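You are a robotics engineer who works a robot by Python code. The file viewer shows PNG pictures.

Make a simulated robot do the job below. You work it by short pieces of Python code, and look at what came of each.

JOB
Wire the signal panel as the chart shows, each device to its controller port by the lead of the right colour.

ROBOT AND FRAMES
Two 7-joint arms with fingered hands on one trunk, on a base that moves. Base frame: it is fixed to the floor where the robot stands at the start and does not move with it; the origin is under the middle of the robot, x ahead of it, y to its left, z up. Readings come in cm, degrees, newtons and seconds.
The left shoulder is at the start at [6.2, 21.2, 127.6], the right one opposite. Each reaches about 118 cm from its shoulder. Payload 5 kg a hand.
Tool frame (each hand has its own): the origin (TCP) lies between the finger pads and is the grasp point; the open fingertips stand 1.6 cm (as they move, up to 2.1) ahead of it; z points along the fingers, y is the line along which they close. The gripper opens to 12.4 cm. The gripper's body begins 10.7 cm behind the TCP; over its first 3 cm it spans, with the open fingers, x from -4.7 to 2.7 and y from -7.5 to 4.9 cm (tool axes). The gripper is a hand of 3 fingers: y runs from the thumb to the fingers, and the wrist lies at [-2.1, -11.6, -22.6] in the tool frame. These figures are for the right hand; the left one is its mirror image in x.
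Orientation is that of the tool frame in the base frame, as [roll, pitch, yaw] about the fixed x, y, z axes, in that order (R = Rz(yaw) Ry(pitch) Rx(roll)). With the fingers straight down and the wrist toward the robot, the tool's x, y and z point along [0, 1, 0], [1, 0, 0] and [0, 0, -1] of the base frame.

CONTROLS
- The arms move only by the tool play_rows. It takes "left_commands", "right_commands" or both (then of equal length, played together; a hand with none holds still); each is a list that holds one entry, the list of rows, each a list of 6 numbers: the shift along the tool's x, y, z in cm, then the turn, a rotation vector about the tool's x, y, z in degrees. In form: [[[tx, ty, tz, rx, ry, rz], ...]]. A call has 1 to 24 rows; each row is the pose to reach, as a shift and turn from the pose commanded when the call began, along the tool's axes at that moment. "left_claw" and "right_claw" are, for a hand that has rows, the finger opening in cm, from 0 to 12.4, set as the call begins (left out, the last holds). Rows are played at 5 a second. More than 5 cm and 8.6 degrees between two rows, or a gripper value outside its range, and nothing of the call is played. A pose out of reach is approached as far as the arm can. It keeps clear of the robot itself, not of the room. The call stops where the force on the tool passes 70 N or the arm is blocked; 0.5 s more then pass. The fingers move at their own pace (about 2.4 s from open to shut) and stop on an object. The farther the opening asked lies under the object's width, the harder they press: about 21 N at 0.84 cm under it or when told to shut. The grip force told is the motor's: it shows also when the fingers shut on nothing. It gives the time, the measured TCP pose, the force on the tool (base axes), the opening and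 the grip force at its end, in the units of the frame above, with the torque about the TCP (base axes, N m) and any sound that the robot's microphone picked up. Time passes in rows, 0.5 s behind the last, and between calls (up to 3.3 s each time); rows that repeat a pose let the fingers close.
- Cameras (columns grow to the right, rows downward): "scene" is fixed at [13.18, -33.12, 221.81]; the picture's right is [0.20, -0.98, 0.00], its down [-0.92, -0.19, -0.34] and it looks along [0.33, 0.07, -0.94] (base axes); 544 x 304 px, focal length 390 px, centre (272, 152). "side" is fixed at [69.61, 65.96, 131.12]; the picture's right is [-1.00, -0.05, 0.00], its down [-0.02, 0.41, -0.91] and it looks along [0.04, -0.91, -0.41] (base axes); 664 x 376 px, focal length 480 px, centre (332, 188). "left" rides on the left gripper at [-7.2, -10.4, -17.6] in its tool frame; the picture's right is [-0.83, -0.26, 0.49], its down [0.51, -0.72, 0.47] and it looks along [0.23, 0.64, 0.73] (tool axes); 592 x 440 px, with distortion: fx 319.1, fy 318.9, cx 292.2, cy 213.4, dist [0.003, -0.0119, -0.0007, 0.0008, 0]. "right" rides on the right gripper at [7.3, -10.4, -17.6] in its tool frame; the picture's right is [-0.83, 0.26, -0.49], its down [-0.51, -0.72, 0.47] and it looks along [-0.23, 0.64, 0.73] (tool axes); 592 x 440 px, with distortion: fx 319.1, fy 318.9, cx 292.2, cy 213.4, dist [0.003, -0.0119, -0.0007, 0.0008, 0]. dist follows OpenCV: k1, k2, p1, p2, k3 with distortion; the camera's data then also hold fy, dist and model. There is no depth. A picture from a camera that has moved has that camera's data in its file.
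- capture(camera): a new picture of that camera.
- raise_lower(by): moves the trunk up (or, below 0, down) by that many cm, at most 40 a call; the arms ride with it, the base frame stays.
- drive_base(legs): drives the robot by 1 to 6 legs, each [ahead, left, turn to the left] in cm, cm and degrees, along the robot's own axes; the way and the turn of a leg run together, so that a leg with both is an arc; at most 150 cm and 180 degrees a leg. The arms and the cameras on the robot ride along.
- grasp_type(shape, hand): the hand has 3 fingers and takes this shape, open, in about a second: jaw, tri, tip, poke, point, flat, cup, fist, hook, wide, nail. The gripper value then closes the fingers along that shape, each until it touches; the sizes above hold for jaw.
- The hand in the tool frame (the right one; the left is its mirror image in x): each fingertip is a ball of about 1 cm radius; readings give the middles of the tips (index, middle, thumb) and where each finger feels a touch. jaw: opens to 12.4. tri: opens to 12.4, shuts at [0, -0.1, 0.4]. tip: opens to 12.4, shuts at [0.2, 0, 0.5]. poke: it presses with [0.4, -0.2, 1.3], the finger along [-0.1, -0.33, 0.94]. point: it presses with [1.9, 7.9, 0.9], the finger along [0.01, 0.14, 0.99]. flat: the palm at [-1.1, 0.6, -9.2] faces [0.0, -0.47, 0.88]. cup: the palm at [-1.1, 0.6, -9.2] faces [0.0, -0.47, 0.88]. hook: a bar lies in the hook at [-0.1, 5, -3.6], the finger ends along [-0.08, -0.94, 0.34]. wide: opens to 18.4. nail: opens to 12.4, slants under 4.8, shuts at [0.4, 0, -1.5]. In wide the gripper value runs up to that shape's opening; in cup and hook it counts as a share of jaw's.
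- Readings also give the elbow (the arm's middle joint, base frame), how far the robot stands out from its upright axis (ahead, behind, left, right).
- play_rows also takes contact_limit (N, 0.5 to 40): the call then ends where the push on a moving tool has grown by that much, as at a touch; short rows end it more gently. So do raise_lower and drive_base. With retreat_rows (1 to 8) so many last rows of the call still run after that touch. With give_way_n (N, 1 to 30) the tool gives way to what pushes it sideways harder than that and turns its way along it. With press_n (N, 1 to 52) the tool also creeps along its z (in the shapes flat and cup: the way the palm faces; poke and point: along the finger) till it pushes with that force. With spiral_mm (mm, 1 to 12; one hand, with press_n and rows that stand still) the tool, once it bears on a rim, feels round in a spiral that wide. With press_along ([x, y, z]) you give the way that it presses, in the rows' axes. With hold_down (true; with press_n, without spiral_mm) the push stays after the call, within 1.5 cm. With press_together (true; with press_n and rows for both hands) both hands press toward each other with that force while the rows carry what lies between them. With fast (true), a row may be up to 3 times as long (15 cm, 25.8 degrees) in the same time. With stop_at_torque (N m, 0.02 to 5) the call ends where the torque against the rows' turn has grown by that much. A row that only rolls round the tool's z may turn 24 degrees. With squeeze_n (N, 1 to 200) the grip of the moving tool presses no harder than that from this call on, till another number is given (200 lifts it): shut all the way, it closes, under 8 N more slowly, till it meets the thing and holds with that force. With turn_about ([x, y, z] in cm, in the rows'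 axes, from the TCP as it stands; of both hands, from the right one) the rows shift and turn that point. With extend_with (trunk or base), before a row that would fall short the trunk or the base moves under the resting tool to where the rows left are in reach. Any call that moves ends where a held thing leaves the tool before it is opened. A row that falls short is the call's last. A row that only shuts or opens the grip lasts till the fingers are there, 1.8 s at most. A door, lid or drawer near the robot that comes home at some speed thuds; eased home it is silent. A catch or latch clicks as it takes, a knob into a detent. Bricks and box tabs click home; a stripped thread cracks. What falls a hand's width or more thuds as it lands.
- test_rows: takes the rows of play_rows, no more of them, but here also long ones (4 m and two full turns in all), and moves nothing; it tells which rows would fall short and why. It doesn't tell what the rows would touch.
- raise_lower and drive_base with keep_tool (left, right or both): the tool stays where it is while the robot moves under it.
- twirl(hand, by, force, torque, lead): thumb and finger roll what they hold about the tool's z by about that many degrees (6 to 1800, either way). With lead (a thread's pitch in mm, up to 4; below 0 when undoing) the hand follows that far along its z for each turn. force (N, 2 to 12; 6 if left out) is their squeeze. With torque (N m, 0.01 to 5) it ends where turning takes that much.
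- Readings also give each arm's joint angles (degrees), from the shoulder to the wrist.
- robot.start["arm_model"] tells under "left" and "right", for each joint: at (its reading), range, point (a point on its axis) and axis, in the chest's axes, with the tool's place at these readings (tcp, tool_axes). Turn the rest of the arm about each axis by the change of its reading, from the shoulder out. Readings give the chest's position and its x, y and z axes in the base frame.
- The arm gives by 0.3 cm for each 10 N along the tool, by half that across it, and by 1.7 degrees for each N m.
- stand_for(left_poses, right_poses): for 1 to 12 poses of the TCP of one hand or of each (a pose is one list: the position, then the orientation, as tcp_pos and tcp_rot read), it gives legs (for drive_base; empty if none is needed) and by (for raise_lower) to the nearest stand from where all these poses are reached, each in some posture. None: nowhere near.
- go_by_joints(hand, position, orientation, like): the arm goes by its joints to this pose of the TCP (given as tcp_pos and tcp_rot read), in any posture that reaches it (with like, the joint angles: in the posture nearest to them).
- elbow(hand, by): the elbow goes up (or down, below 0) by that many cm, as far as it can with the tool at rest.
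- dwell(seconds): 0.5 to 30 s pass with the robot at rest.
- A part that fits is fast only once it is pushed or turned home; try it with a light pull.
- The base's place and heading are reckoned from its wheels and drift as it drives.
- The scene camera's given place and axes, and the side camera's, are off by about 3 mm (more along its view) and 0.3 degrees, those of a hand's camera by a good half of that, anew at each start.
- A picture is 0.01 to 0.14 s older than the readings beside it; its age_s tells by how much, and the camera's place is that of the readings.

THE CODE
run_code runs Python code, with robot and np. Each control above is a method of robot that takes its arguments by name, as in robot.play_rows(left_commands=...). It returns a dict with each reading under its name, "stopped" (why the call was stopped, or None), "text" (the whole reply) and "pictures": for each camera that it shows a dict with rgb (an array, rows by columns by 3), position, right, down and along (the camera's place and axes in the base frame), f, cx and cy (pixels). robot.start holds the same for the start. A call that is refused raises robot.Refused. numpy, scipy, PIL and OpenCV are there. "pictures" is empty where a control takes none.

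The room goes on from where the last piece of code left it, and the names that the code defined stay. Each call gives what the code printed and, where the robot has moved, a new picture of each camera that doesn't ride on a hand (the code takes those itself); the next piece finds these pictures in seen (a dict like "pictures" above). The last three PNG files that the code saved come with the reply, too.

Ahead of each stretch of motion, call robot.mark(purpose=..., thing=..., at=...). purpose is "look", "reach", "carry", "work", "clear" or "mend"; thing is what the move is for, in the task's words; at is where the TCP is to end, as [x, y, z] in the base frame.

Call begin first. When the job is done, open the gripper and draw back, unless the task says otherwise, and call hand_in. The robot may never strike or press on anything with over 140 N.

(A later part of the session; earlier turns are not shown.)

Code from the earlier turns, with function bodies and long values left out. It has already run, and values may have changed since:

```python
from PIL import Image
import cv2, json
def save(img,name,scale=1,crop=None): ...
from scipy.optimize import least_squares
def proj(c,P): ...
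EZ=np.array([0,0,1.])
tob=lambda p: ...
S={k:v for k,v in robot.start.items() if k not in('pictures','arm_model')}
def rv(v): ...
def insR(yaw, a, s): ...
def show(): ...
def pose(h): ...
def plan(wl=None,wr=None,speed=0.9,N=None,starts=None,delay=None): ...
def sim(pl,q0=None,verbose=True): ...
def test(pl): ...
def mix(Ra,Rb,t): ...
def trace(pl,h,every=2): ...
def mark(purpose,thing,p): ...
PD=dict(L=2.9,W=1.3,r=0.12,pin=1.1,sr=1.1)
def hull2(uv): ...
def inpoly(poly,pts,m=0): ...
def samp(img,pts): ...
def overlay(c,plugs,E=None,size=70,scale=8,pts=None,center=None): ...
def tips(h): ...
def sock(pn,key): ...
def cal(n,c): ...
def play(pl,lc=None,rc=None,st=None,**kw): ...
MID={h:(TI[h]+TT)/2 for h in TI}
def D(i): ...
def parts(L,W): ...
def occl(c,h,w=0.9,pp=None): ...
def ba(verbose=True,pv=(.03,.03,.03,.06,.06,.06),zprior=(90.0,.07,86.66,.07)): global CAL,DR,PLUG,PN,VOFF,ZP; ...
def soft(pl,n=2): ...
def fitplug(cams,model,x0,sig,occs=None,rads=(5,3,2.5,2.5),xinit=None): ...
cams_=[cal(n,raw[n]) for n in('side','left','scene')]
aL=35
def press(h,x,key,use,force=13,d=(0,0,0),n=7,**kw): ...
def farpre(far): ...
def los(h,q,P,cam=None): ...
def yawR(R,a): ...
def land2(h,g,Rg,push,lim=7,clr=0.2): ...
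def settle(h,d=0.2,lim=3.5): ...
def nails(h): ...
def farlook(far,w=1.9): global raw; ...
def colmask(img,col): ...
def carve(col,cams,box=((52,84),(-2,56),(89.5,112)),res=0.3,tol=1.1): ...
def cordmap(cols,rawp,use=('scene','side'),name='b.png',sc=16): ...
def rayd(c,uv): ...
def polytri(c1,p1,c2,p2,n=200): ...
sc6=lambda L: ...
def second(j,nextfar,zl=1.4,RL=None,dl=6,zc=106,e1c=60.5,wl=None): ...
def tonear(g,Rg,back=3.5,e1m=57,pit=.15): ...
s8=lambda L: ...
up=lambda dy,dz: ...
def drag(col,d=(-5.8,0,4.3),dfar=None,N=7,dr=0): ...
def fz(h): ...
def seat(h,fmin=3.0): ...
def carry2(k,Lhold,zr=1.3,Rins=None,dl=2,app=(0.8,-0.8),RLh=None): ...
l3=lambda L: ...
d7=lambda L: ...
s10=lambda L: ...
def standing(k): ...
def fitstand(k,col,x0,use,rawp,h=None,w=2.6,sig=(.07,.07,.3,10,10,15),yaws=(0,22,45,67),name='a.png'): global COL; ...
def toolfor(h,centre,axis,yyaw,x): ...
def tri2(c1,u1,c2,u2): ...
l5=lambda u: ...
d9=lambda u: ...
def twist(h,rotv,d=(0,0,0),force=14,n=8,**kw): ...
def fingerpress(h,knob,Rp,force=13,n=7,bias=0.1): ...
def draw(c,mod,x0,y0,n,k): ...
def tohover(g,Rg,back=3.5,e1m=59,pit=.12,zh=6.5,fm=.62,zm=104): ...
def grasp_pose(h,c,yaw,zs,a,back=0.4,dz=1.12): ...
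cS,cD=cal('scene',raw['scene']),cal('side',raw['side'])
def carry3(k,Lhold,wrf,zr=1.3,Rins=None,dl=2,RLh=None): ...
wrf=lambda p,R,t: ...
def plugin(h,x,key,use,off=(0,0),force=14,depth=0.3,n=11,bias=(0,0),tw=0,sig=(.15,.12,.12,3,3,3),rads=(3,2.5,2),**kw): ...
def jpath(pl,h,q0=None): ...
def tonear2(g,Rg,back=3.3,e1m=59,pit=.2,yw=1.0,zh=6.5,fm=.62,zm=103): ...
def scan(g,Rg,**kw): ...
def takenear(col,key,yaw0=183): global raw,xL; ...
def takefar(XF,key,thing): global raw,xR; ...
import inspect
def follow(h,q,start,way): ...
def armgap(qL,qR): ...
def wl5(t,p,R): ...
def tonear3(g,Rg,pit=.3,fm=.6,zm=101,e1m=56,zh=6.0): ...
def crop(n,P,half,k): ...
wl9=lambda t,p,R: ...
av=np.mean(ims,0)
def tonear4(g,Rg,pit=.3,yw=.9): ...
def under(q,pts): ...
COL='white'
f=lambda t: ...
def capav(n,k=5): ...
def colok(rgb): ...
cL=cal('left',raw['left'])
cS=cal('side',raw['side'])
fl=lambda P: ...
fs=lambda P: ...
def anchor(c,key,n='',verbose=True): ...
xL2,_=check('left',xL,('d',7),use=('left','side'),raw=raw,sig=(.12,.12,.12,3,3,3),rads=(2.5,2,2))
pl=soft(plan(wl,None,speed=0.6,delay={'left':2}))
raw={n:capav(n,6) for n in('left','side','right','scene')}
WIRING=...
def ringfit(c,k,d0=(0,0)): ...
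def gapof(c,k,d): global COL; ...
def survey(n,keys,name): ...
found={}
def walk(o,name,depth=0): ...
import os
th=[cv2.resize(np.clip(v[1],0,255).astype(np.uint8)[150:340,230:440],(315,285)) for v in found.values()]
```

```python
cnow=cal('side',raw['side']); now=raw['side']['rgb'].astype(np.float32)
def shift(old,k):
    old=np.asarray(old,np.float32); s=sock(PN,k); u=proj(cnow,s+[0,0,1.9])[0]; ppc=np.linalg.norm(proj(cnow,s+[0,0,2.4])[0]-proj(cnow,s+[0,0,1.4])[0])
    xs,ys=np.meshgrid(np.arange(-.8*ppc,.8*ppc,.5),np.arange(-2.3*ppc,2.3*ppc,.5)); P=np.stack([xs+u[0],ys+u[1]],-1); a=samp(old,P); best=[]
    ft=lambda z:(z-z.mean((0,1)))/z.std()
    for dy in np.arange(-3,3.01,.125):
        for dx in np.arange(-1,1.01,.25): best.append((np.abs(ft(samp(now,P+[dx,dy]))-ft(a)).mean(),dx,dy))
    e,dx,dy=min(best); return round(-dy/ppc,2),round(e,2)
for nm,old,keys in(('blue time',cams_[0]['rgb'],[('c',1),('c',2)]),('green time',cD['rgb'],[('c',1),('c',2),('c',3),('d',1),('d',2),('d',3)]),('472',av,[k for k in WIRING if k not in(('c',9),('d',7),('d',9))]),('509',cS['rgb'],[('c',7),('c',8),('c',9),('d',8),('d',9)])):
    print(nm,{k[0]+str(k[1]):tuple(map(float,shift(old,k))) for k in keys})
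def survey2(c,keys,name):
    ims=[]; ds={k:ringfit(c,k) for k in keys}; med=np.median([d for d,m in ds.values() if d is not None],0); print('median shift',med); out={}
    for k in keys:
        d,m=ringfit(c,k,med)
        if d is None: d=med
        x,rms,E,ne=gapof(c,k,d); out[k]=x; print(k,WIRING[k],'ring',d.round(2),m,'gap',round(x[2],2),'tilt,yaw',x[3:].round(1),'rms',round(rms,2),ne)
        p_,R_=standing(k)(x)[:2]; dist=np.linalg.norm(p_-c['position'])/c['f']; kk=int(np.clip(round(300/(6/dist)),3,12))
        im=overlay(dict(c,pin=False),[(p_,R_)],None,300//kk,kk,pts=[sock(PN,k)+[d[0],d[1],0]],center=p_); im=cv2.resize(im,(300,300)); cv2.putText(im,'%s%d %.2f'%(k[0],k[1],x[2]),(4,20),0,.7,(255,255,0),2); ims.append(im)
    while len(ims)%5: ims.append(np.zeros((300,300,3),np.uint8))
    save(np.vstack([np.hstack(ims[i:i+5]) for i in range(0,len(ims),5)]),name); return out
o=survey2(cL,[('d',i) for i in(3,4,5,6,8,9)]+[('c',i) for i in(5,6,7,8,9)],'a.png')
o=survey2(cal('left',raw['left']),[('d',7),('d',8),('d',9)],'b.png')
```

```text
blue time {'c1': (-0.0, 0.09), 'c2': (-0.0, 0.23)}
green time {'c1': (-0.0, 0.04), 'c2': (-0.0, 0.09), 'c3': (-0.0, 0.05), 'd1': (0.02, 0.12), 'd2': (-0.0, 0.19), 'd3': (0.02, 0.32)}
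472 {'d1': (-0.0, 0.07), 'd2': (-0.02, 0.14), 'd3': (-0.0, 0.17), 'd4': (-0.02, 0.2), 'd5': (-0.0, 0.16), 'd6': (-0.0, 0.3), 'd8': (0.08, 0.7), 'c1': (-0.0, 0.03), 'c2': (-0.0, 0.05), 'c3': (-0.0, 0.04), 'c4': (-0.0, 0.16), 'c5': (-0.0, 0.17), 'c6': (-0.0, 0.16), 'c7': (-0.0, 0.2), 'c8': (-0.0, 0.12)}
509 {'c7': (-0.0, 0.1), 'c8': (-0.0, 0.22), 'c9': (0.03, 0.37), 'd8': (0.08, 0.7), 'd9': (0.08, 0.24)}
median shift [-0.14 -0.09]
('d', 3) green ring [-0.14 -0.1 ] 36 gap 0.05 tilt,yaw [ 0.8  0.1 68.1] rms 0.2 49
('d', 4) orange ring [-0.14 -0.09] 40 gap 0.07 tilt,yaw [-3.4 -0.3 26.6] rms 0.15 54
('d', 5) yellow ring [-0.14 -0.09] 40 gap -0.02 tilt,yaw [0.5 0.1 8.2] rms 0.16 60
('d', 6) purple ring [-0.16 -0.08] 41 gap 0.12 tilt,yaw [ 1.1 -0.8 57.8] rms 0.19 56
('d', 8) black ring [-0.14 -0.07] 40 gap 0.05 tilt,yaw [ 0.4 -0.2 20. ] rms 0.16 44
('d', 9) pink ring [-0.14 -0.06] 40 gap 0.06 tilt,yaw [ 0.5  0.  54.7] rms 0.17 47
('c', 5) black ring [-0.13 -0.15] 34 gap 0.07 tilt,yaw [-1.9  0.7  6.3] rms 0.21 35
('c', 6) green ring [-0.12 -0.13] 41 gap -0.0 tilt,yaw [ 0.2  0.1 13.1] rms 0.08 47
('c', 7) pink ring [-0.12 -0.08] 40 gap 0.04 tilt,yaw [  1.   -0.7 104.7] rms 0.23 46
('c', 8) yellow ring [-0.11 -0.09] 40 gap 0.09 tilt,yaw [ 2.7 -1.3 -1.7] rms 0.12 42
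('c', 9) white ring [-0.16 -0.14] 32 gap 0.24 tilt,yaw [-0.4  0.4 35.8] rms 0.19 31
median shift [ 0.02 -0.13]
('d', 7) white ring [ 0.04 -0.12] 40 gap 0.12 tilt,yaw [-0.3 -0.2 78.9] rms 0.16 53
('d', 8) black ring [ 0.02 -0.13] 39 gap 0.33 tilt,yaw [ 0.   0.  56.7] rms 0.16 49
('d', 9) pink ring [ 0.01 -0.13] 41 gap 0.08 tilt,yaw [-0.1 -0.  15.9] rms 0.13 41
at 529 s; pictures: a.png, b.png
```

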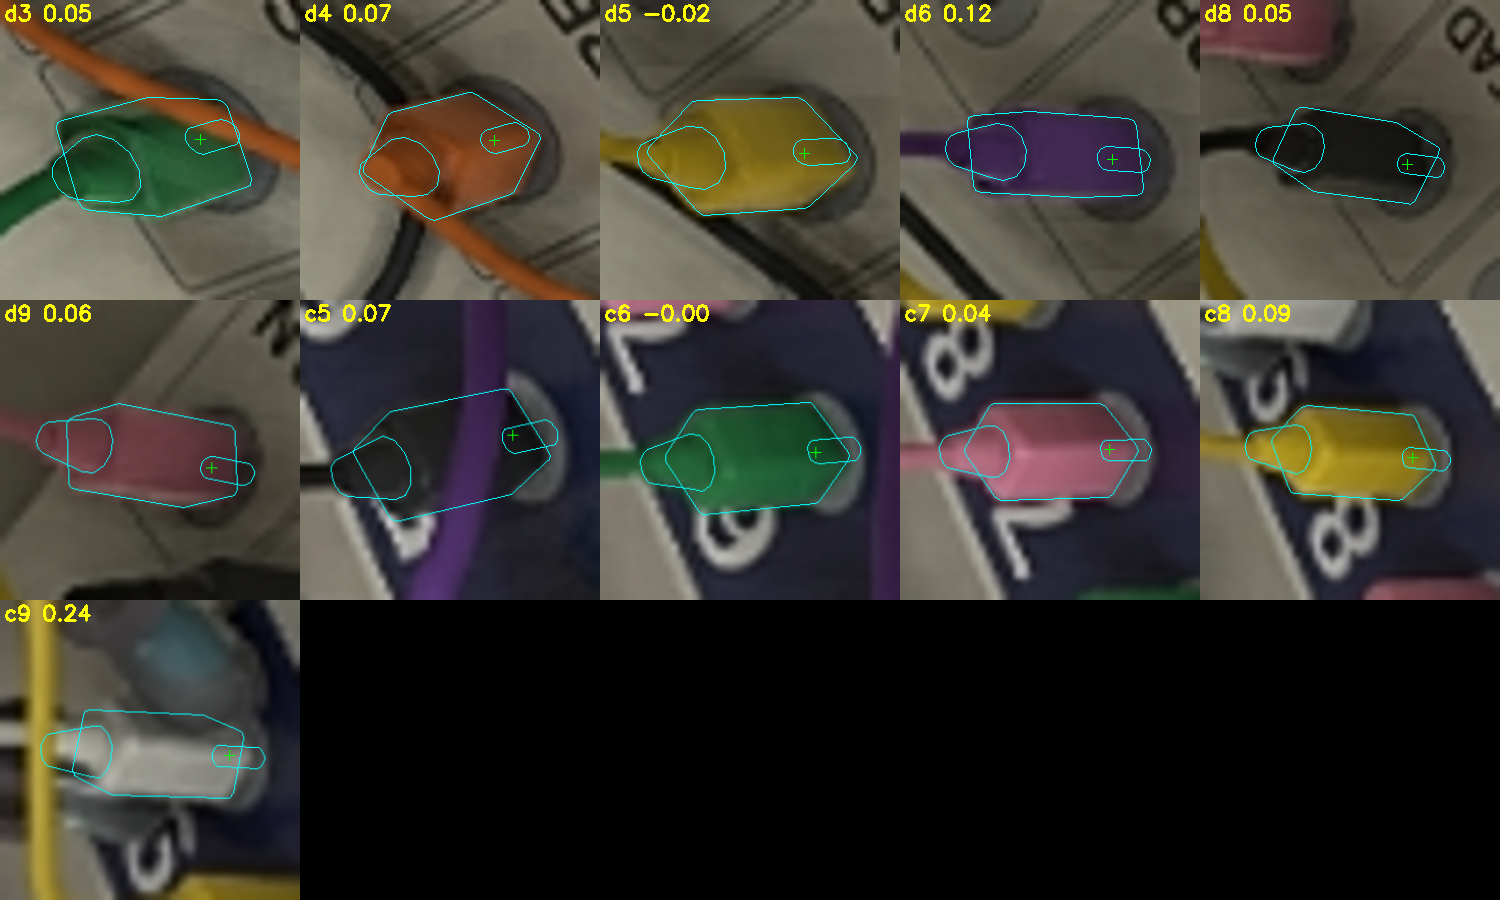

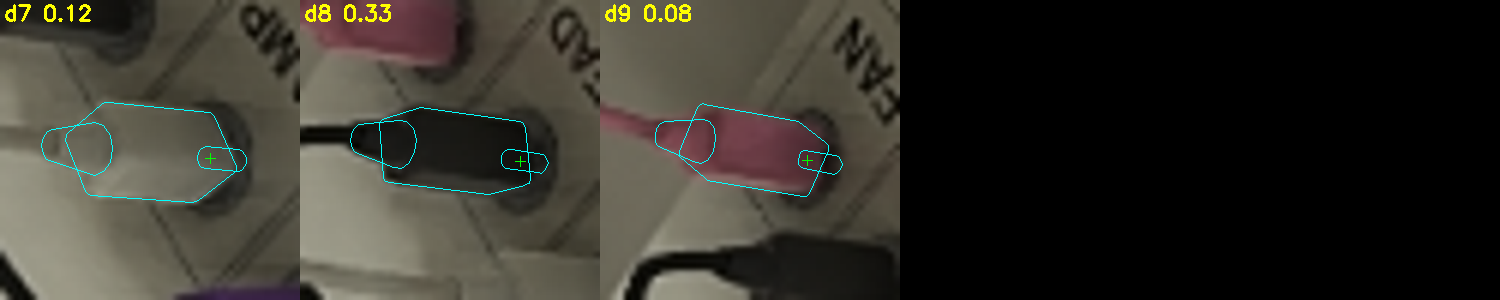

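```python
c516=cal('left',_['left']); cN=cal('left',raw['left']); ims=[]
for nm,c in(('516',c516),('509',cL),('529',cN)):
    for k in(('d',8),('d',6),('d',9)):
        d,m=ringfit(c,k)
        if d is None: print(nm,k,'no ring'); continue
        COL=WIRING[k]; cc=dict(c,pin=False); row=[]
        for y0 in range(0,90,15):
            x,rms,E=fitplug([cc],standing(k),[d[0],d[1],.2,0,0,y0],(.03,.03,.4,1.5,1.5,4),None,rads=(3,2.5,2)); row.append((round(x[5]),round(x[2],2),round(rms,2),len(E[0][0])))
        print(nm,k,[tuple(map(float,t)) for t in row])
    u=proj(c,D(8)+[0,0,1.2])[0]; hw=int(3.2*c['f']/np.linalg.norm(D(8)-c['position']))
    sub=cv2.getRectSubPix(c['rgb'],(2*hw,2*hw),(float(u[0]),float(u[1]))); ims.append(np.clip((cv2.resize(sub,(600,600),interpolation=cv2.INTER_CUBIC)/255.)**.7*330,0,255))
save(np.hstack(ims),'a.png')
```

```text
516 ('d', 8) [(0.0, 0.11, 0.57, 53.0), (20.0, 0.09, 0.37, 51.0), (30.0, 0.08, 0.53, 71.0), (47.0, 0.13, 0.28, 79.0), (58.0, 0.17, 0.19, 78.0), (74.0, 0.15, 0.56, 69.0)]
516 ('d', 6) [(-16.0, 0.14, 0.32, 91.0), (-9.0, 0.16, 0.15, 71.0), (33.0, 0.02, 0.57, 73.0), (62.0, 0.09, 0.21, 92.0), (64.0, 0.1, 0.27, 94.0), (65.0, 0.11, 0.18, 100.0)]
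516 ('d', 9) [(1.0, 0.04, 0.19, 37.0), (41.0, 0.08, 0.13, 82.0), (40.0, 0.08, 0.13, 82.0), (46.0, 0.1, 0.26, 83.0), (50.0, 0.09, 0.09, 82.0), (50.0, 0.09, 0.12, 82.0)]
509 ('d', 8) [(3.0, 0.04, 0.42, 45.0), (18.0, 0.02, 0.18, 46.0), (29.0, 0.11, 0.42, 40.0), (45.0, 0.36, 0.59, 46.0), (60.0, 0.24, 0.18, 46.0), (75.0, 0.13, 0.42, 46.0)]
509 ('d', 6) [(0.0, -0.04, 0.65, 38.0), (30.0, 0.07, 0.34, 37.0), (47.0, 0.07, 0.24, 56.0), (46.0, 0.12, 0.26, 55.0), (60.0, 0.1, 0.19, 58.0), (74.0, 0.02, 0.38, 40.0)]
509 ('d', 9) [(20.0, 0.06, 0.21, 44.0), (17.0, 0.11, 0.16, 42.0), (28.0, 0.18, 0.36, 43.0), (48.0, 0.08, 0.15, 45.0), (60.0, 0.01, 0.32, 45.0), (75.0, 0.0, 0.67, 46.0)]
529 ('d', 8) [(0.0, 0.24, 0.47, 52.0), (14.0, 0.27, 0.2, 50.0), (27.0, 0.27, 0.3, 46.0), (56.0, 0.39, 0.25, 45.0), (61.0, 0.3, 0.17, 49.0), (75.0, 0.25, 0.4, 52.0)]
529 ('d', 6) [(0.0, -0.08, 0.69, 35.0), (16.0, -0.07, 0.67, 35.0), (32.0, -0.01, 0.86, 45.0), (59.0, 0.16, 0.15, 55.0), (60.0, 0.11, 0.1, 54.0), (73.0, 0.04, 0.66, 55.0)]
529 ('d', 9) [(4.0, -0.03, 0.44, 43.0), (28.0, 0.04, 0.36, 46.0), (31.0, 0.08, 0.44, 46.0), (44.0, 0.09, 0.32, 47.0), (58.0, 0.04, 0.2, 43.0), (75.0, -0.0, 0.47, 43.0)]
at 529 s; pictures: a.png
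```

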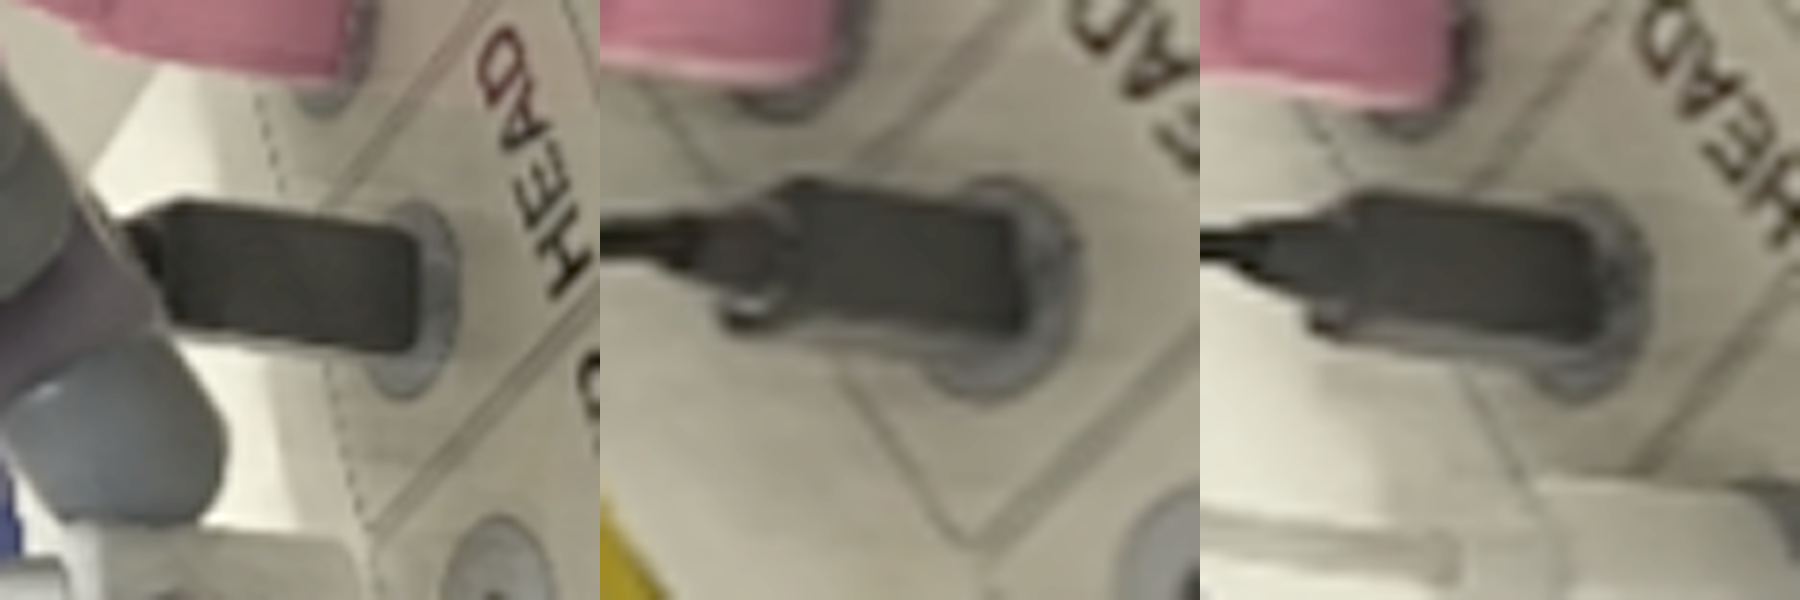

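```python
rows_=[]
for nm,c in(('516',c516),('529',cN)):
    ims=[]
    for k,yw in((('d',8),58),(('d',6),63),(('d',9),50)):
        d,m=ringfit(c,k); s=sock(PN,k)+[d[0],d[1],0]; u=proj(c,s+[0,0,1.3])[0]; hw=int(2.7*c['f']/np.linalg.norm(s-c['position'])); x0,y0=int(u[0])-hw,int(u[1])-hw; K=560/(2*hw)
        im=np.clip((cv2.resize(c['rgb'][y0:y0+2*hw,x0:x0+2*hw],(560,560),interpolation=cv2.INTER_CUBIC)/255.)**.7*300,0,255).astype(np.uint8)
        for gp,cl_ in((0.08,(0,255,0)),(0.33,(255,0,0))):
            p_,R_,L_,W_=standing(k)([d[0],d[1],gp,0,0,yw])
            for Pp in (parts(L_,W_)[0],parts(L_,W_)[2]): cv2.polylines(im,[((hull2(proj(c,p_+Pp@R_.T))-[x0,y0])*K).astype(np.int32)],True,cl_,1)
        a=np.radians(np.arange(0,360,10)); 
        for q in (proj(c,s+np.c_[1.1*np.cos(a),1.1*np.sin(a),0*a])-[x0,y0])*K: cv2.circle(im,(int(q[0]),int(q[1])),1,(0,255,255),-1)
        cv2.putText(im,nm+' '+WIRING[k],(4,20),0,.7,(255,255,0),2); ims.append(im)
    rows_.append(np.hstack(ims))
save(np.vstack(rows_),'a.png')
```

```text
at 529 s; pictures: a.png
```

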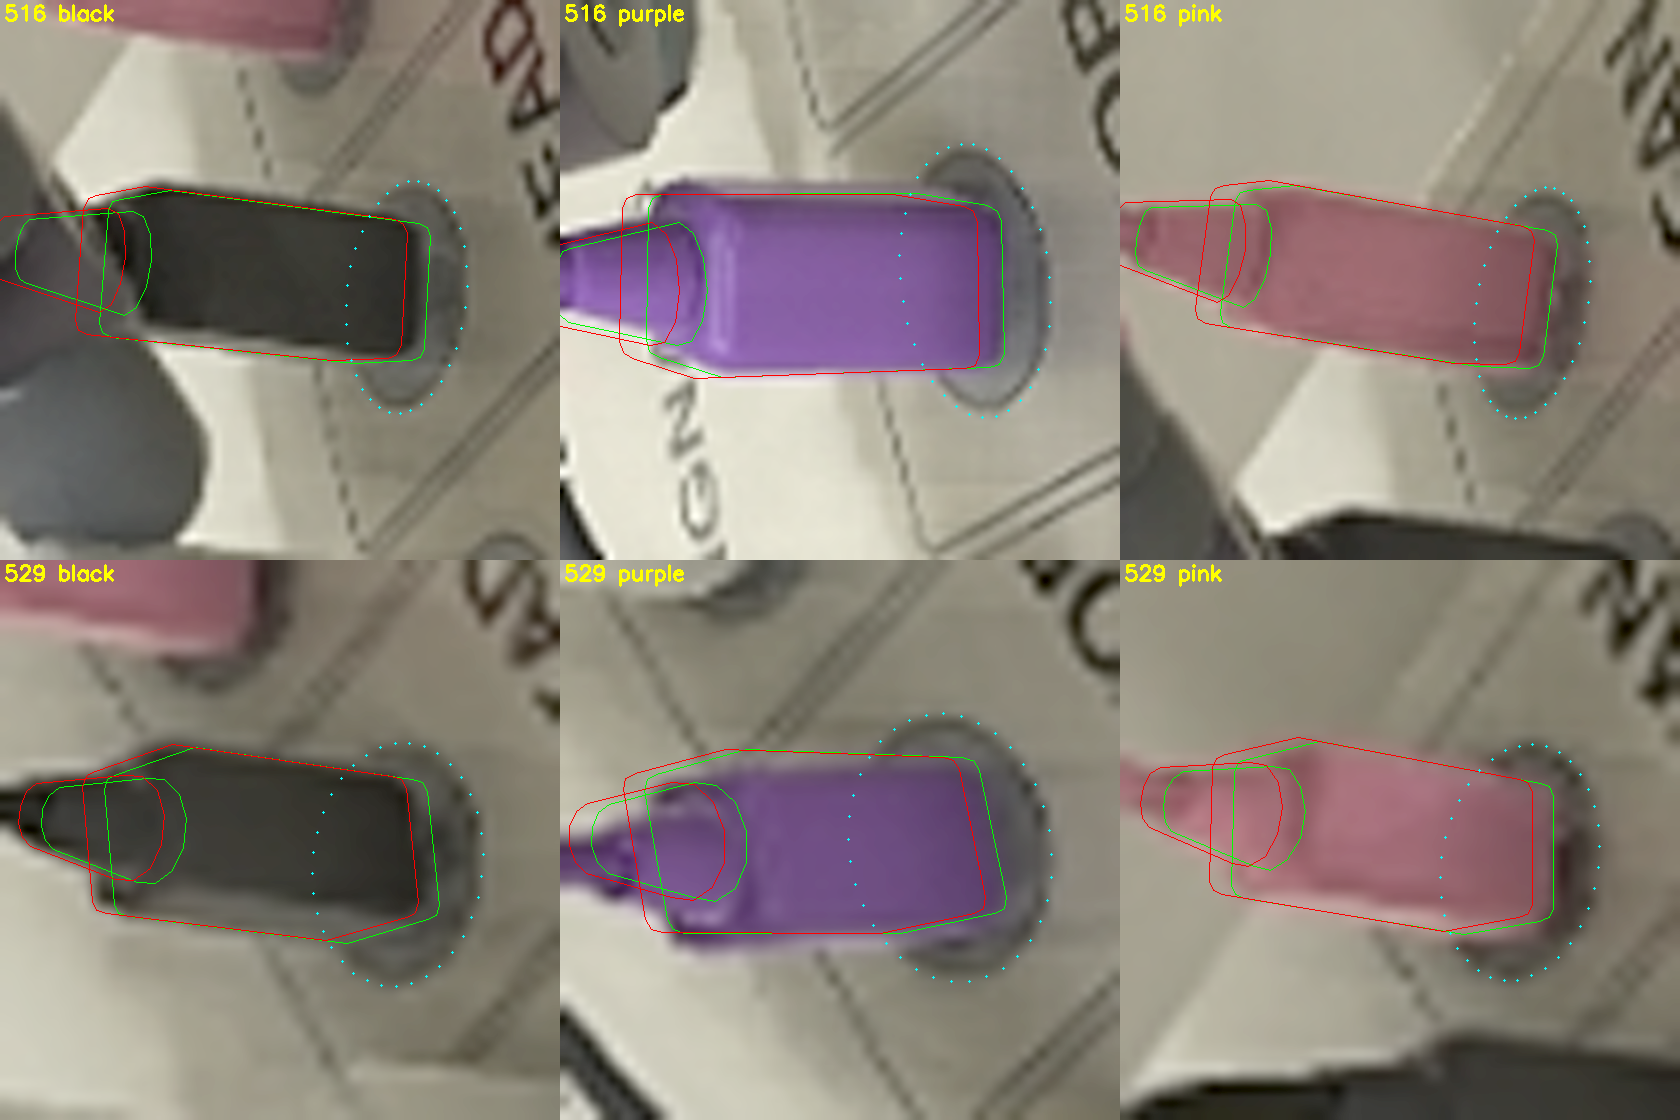

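```python
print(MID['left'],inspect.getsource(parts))
COL='black'
R8=rv([0,4,0])@insR(-80,aL,-1); mid=np.array([-0.2,0.0,0.4])
g8=D(8)+[-0.03,0,3.9]-R8@mid; pre=g8+[-2.6,-0.3,0.3]; p,R=pose('left'); print(g8)
wl=[([55,14.5,101.5],mix(R,R8,.25)),([55.5,10.6,97],mix(R,R8,.75)),(pre,R8)]
pl=soft(plan(wl,None,speed=0.75)); sim(pl); trace(pl,'left'); test(pl)
q=jpath(pl,'left')[-1]; print(los('left',q,D(8)+[0,0,3.5]))
```

```text
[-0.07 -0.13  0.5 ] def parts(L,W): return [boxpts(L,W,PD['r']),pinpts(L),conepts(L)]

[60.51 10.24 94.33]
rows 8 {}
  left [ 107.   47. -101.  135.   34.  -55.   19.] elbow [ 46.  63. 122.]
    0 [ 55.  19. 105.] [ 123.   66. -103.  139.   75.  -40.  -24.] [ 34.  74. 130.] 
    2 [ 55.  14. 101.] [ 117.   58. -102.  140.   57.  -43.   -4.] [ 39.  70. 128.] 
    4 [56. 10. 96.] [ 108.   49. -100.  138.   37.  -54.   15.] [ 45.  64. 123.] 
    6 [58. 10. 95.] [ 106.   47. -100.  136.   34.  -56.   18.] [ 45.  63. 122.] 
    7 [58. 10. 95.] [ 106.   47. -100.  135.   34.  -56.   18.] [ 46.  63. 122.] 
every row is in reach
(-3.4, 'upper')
at 529 s; pictures: scene, side
```

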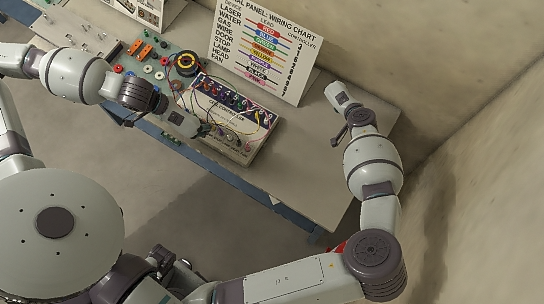

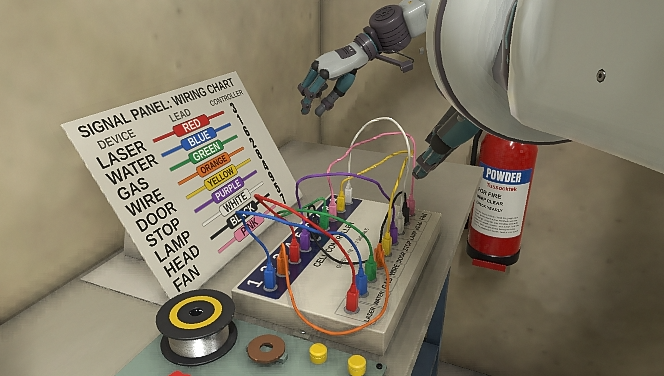

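```python
mark('mend','black plug in HEAD, press home',g8)
r=play(pl); show()
raw={n:capav(n,5) for n in('left','side')}
c=cal('left',raw['left'])
for k in[('d',i) for i in range(5,10)]: print(k,ringfit(c,k))
def twohyp(c,items,name):
    ims=[]
    for k,yw in items:
        d,m=ringfit(c,k)
        if d is None: d=np.zeros(2)
        s=sock(PN,k)+[d[0],d[1],0]; u=proj(c,s+[0,0,1.6])[0]; hw=int(3.0*c['f']/np.linalg.norm(s-c['position'])); x0,y0=int(u[0])-hw,int(u[1])-hw; K=560/(2*hw)
        big=cv2.copyMakeBorder(c['rgb'],100,100,100,100,cv2.BORDER_CONSTANT)
        im=np.clip((cv2.resize(big[y0+100:y0+100+2*hw,x0+100:x0+100+2*hw],(560,560),interpolation=cv2.INTER_CUBIC)/255.)**.7*300,0,255).astype(np.uint8)
        for gp,cl_ in((0.08,(0,255,0)),(0.33,(255,0,0))):
            p_,R_,L_,W_=standing(k)([d[0],d[1],gp,0,0,yw])
            for Pp in (parts(L_,W_)[0],parts(L_,W_)[2]): cv2.polylines(im,[((hull2(proj(c,p_+Pp@R_.T))-[x0,y0])*K).astype(np.int32)],True,cl_,1)
        a=np.radians(np.arange(0,360,10))
        for q in (proj(c,s+np.c_[1.1*np.cos(a),1.1*np.sin(a),0*a])-[x0,y0])*K: cv2.circle(im,(int(q[0]),int(q[1])),1,(0,255,255),-1)
        cv2.putText(im,'%s%d '%k+WIRING[k],(4,20),0,.7,(255,255,0),2); ims.append(im)
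    while len(ims)%3: ims.append(np.zeros((560,560,3),np.uint8))
    save(np.vstack([np.hstack(ims[i:i+3]) for i in range(0,len(ims),3)]),name)
twohyp(c,[(('d',8),58),(('d',7),79),(('d',6),63)],'a.png'); save(raw['left']['rgb'],'b.png',2)
```

```text
left tcp [57.91 10.01 94.87] q [106.  47. -99. 135.  35. -56.  17.] elbow [ 45.  63. 121.] wrist [ 46.  19. 115.] F [-0.3   0.53  0.2 ] w 1.79 g 0.1
right tcp [ 89.22 -12.99 102.23] q [ 137.   42. -136.   87.    2.   12.   74.] elbow [ 39. -42. 139.] wrist [ 75. -25. 119.] F [-0.75  0.9   0.7 ] w 2.13 g 0.1
('d', 5) (None, 0)
('d', 6) (array([-0.01,  0.03]), 41)
('d', 7) (array([-0.01,  0.02]), 40)
('d', 8) (array([-0.03,  0.02]), 39)
('d', 9) (array([-0.03,  0.02]), 41)
at 531 s; pictures: scene, side, a.png, b.png
```

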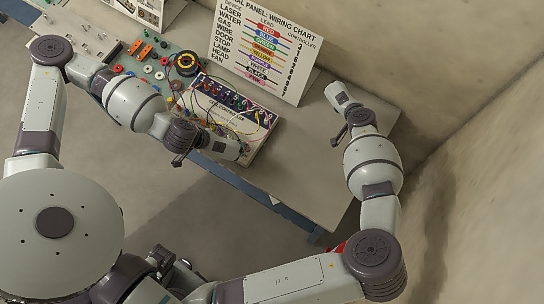

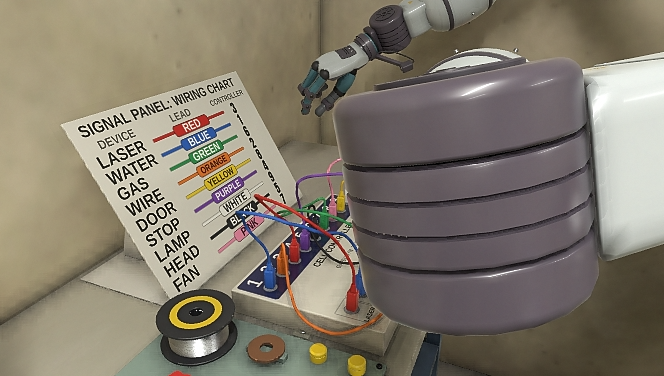

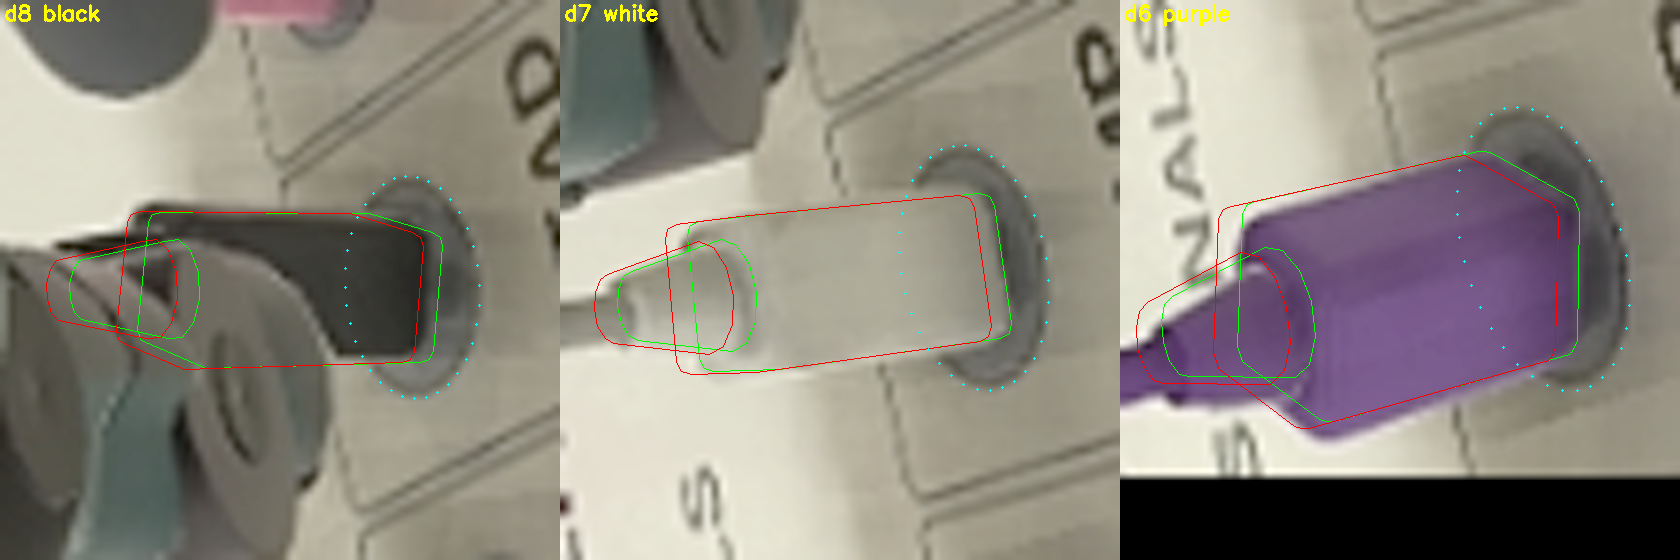

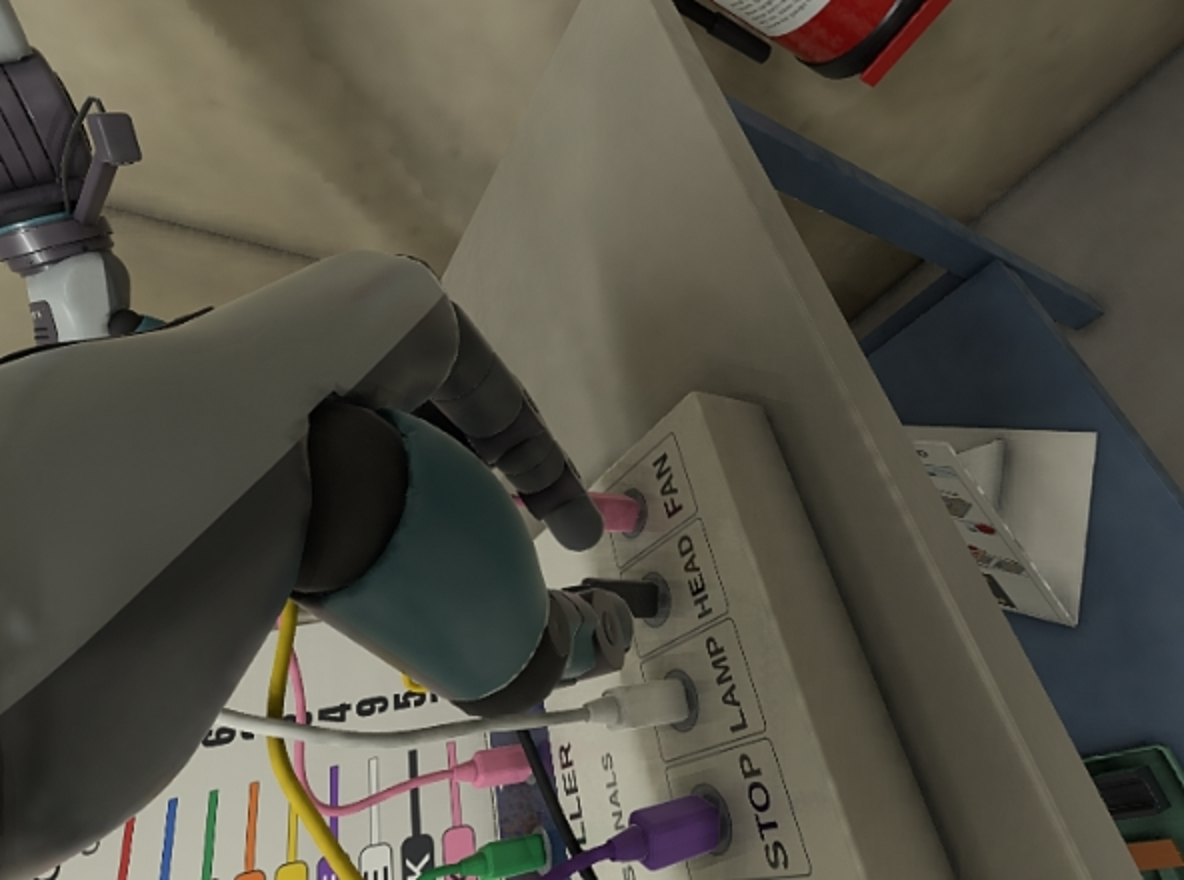

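```python
p,R=pose('left'); g=g8+[0.02,-0.02,0]
r=play({'left':[(p+(g-p)*np.array([t,min(1,t*1.3),t*t]),R8) for t in(.25,.5,.75,.93,1)]},contact_limit=3); print(pose('left')[0],tips('left')[[0,2]]-D(8),S.get('left_touch'))
if not r['stopped']:
    p,R=pose('left'); r=play({'left':[(p,R)]*4},lc=0.0,squeeze_n=10); print(S['left_fingertips'],S.get('left_touch'),tob(S['left_wrist_force']),S['left_finger_force'],tips('left')[[0,2]]-D(8))
raw={n:capav(n,4) for n in('left',)}; c=cal('left',raw['left']); print(ringfit(c,('d',8)))
twohyp(c,[(('d',8),58),(('d',7),79),(('d',9),50)],'a.png')
```

```text
[60.62 10.15 94.29] [[ 0.44 -1.9   3.73]
 [-0.11  1.87  3.99]] None
[[-0.28, 1.25, 0.49], [1.18, -0.48, -6.96], [0.02, -0.98, 0.21]] [[-0.6, 0.71, 0.7], None, [-0.32, -0.17, 0.33]] [ 0.12 -2.08  3.2 ] 10.0 [[ 0.27 -1.2   3.79]
 [ 0.    1.01  4.19]]
(array([-0.08, -0.08]), 40)
at 535 s; pictures: scene, side, a.png
```

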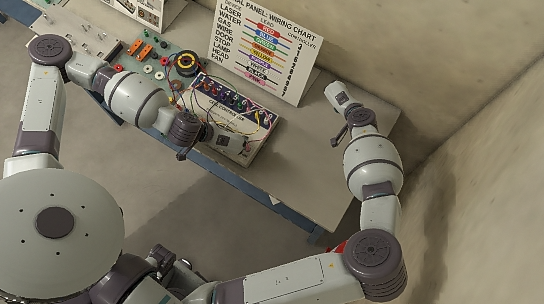

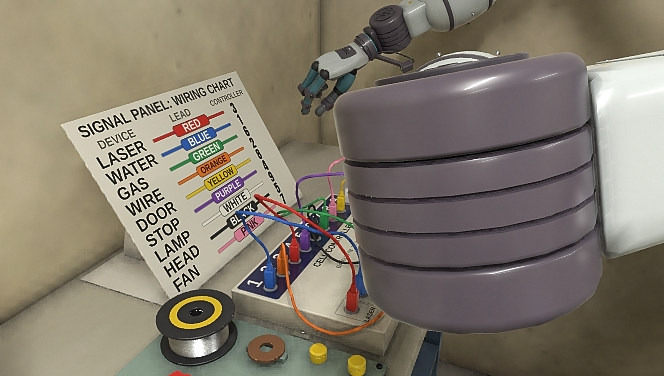

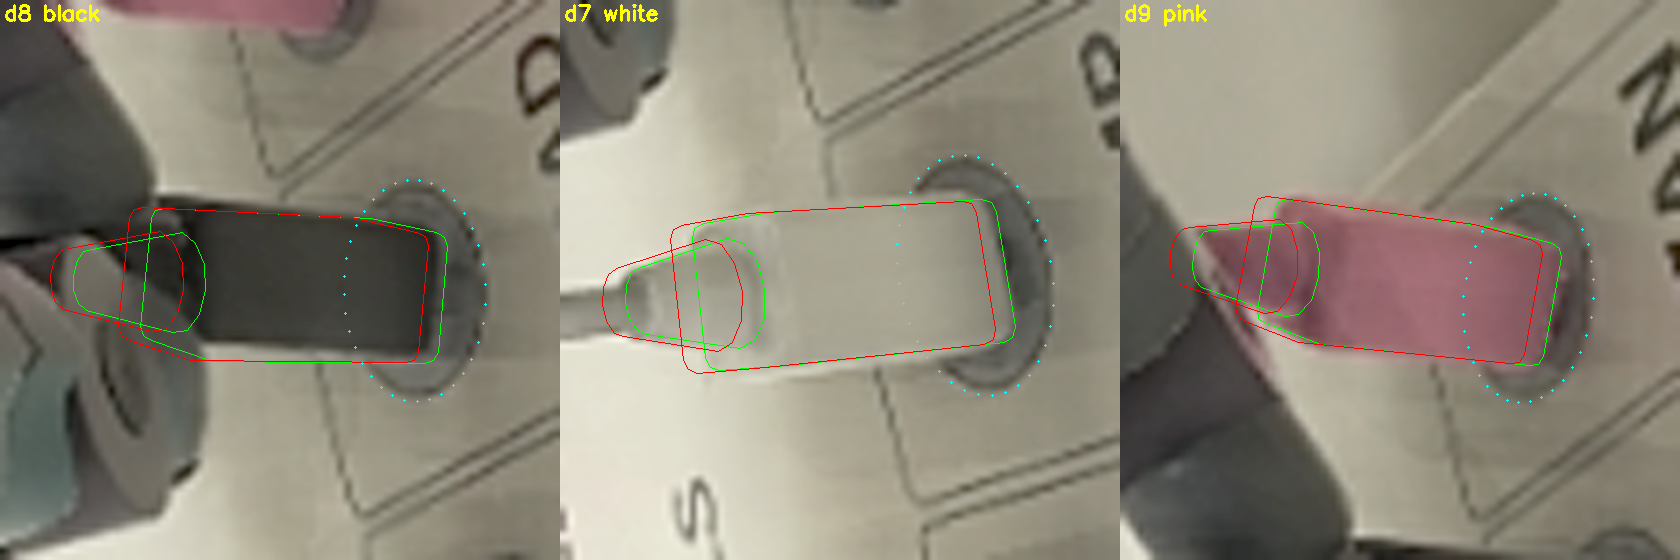

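```python
y=pose('left')[1][:,1]; k=np.cross(y,EZ); k/=np.linalg.norm(k)
r=twist('left',k*6,d=(-0.15,-0.02,-0.25),force=14,n=8,squeeze_n=18)
raw={n:capav(n,4) for n in('left',)}; c=cal('left',raw['left']); print(ringfit(c,('d',8)),tips('left')[[0,2]]-D(8))
twohyp(c,[(('d',8),58),(('d',7),79),(('d',9),50)],'a.png')
```

```text
['time_s: 536.3']
tcp [60.49 10.   94.19] F [ 3.61 -1.13 13.7 ] T [-0.13  0.02  0.04] g 18.0 [[-0.27, 1.11, 0.38], [1.16, -0.15, -7.11], [0.22, -0.79, 0.27]] [[-0.54, 0.8, 0.52], None, [-0.3, -0.06, 0.26]]
(array([-0.09, -0.04]), 39) [[ 0.08 -1.4   3.86]
 [ 0.11  0.56  4.01]]
at 536 s; pictures: scene, side, a.png
```

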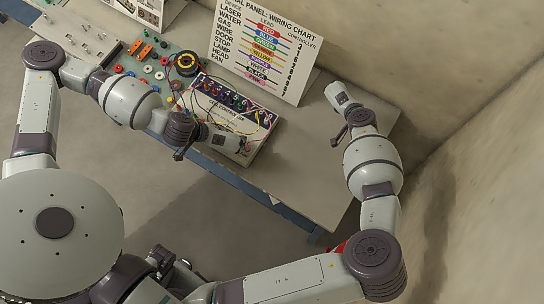

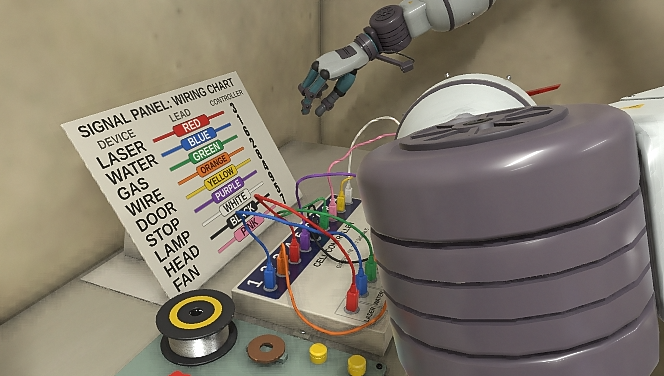

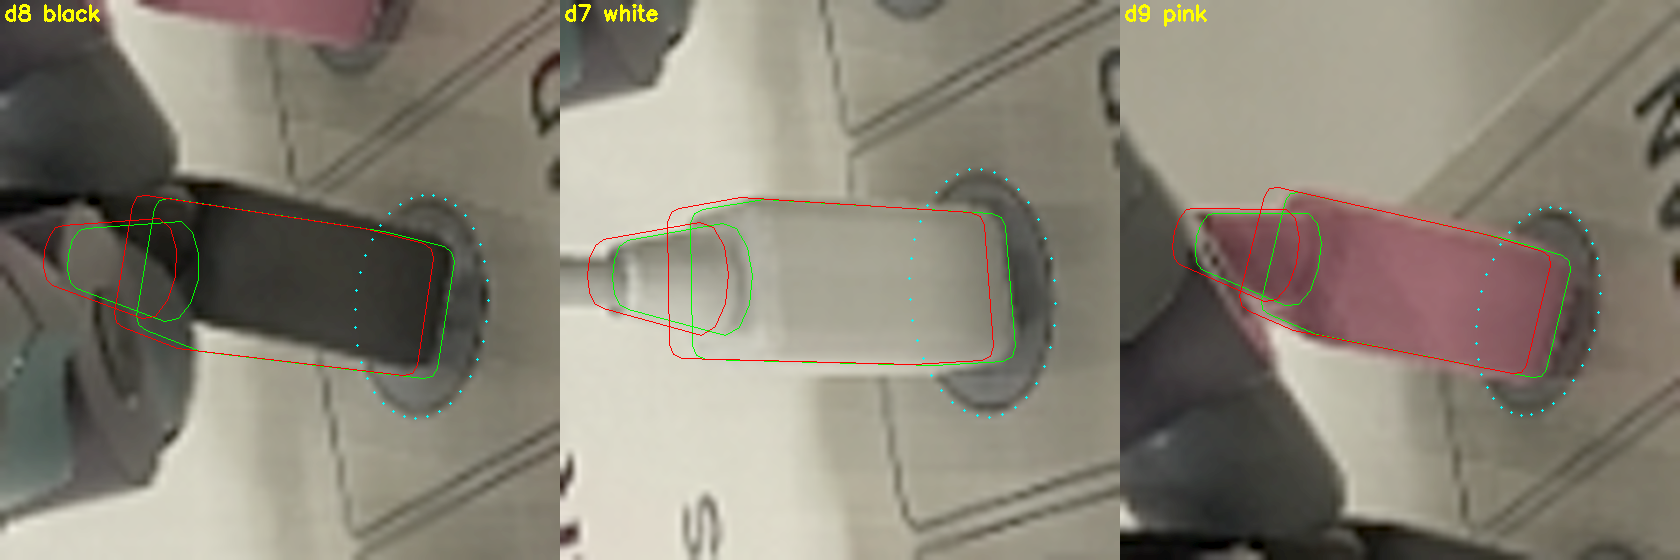

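```python
r=twist('left',(0,0,0),d=(0.22,0.15,-0.1),force=15.5,n=7,squeeze_n=18)
raw={n:capav(n,4) for n in('left',)}; c=cal('left',raw['left']); print(ringfit(c,('d',8)),tips('left')[[0,2]]-D(8))
twohyp(c,[(('d',8),58),(('d',7),79),(('d',9),50)],'a.png')
```

```text
['time_s: 537.9']
tcp [60.47 10.26 94.05] F [ 1.73 -1.82 15.9 ] T [-0.13 -0.02 -0.02] g 18.2 [[-0.27, 1.11, 0.38], [1.16, -0.15, -7.11], [0.22, -0.79, 0.27]] [[-0.54, 0.71, 0.67], None, [-0.23, -0.08, 0.35]]
(array([-0.03,  0.09]), 39) [[ 0.05 -1.13  3.72]
 [ 0.08  0.83  3.87]]
at 538 s; pictures: scene, side, a.png
```

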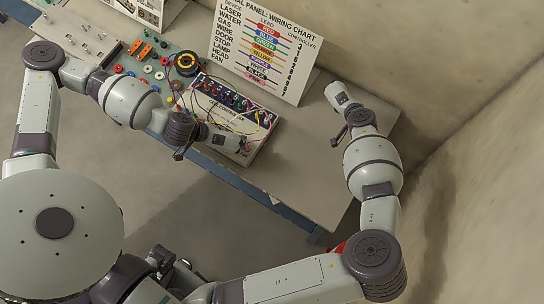

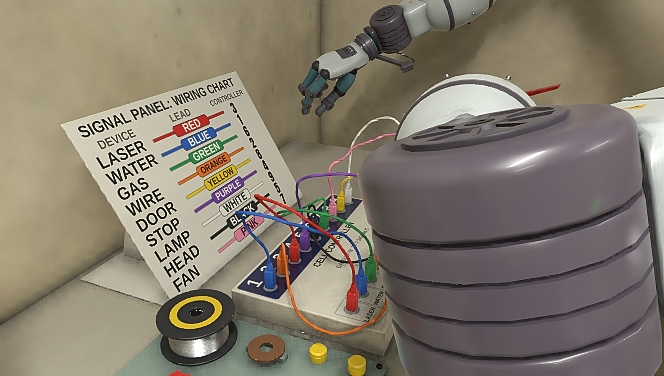

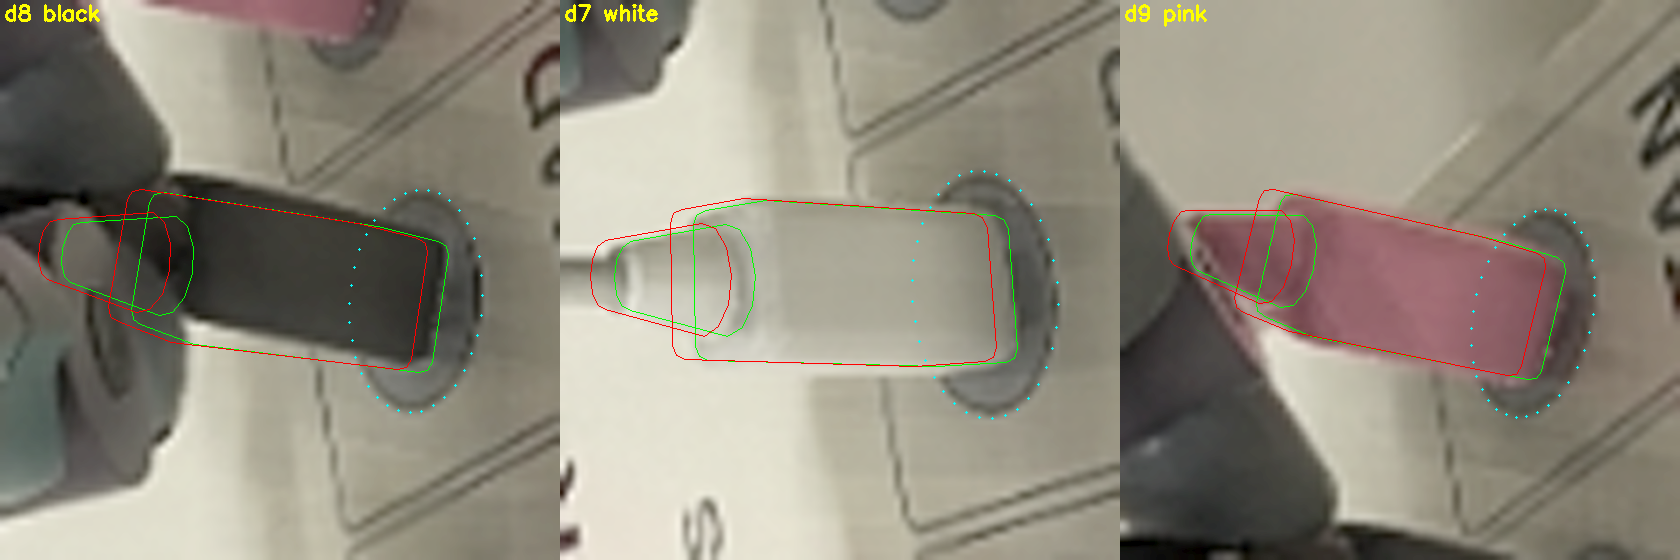

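```python
def gapfit(c,k,yaws):
    global COL
    d,m=ringfit(c,k); COL=WIRING[k]; cc=dict(c,pin=False); oc={0:occl(c,'left',0.3,sock(PN,k)+[0,0,1.5])}
    for y0 in yaws:
        x,rms,E=fitplug([cc],standing(k),[d[0],d[1],.15,0,0,y0],(.03,.03,.4,4,4,4),oc,rads=(3,2.5,2)); print(' ',k,x.round(2),round(rms,2),len(E[0][0]))
gapfit(c,('d',8),(55,62))
r=twist('left',(0,0,0),d=(0.15,0.08,-0.1),force=19,n=7,squeeze_n=20)
raw={n:capav(n,4) for n in('left',)}; c=cal('left',raw['left']); gapfit(c,('d',8),(55,62))
twohyp(c,[(('d',8),58),(('d',7),79),(('d',9),50)],'a.png')
```

```text
('d', 8) [-0.03  0.08  0.14  4.49 -1.92 59.76] 0.14 69
  ('d', 8) [-0.03  0.07  0.13  2.85 -1.42 63.48] 0.28 60
['time_s: 539.5']
tcp [60.58 10.38 94.11] F [ 2.6  -2.46 19.6 ] T [-0.18 -0.03  0.02] g 20.0 [[-0.39, 1.07, 0.49], [1.16, -0.15, -7.11], [0.25, -0.71, 0.27]] [[-0.59, 0.68, 0.71], None, [-0.23, -0.13, 0.22]]
  ('d', 8) [-0.12 -0.14  0.08  0.89 -0.08 55.71] 0.45 75
  ('d', 8) [-0.13 -0.06  0.1   2.42  0.56 63.89] 0.35 72
at 540 s; pictures: scene, side, a.png
```

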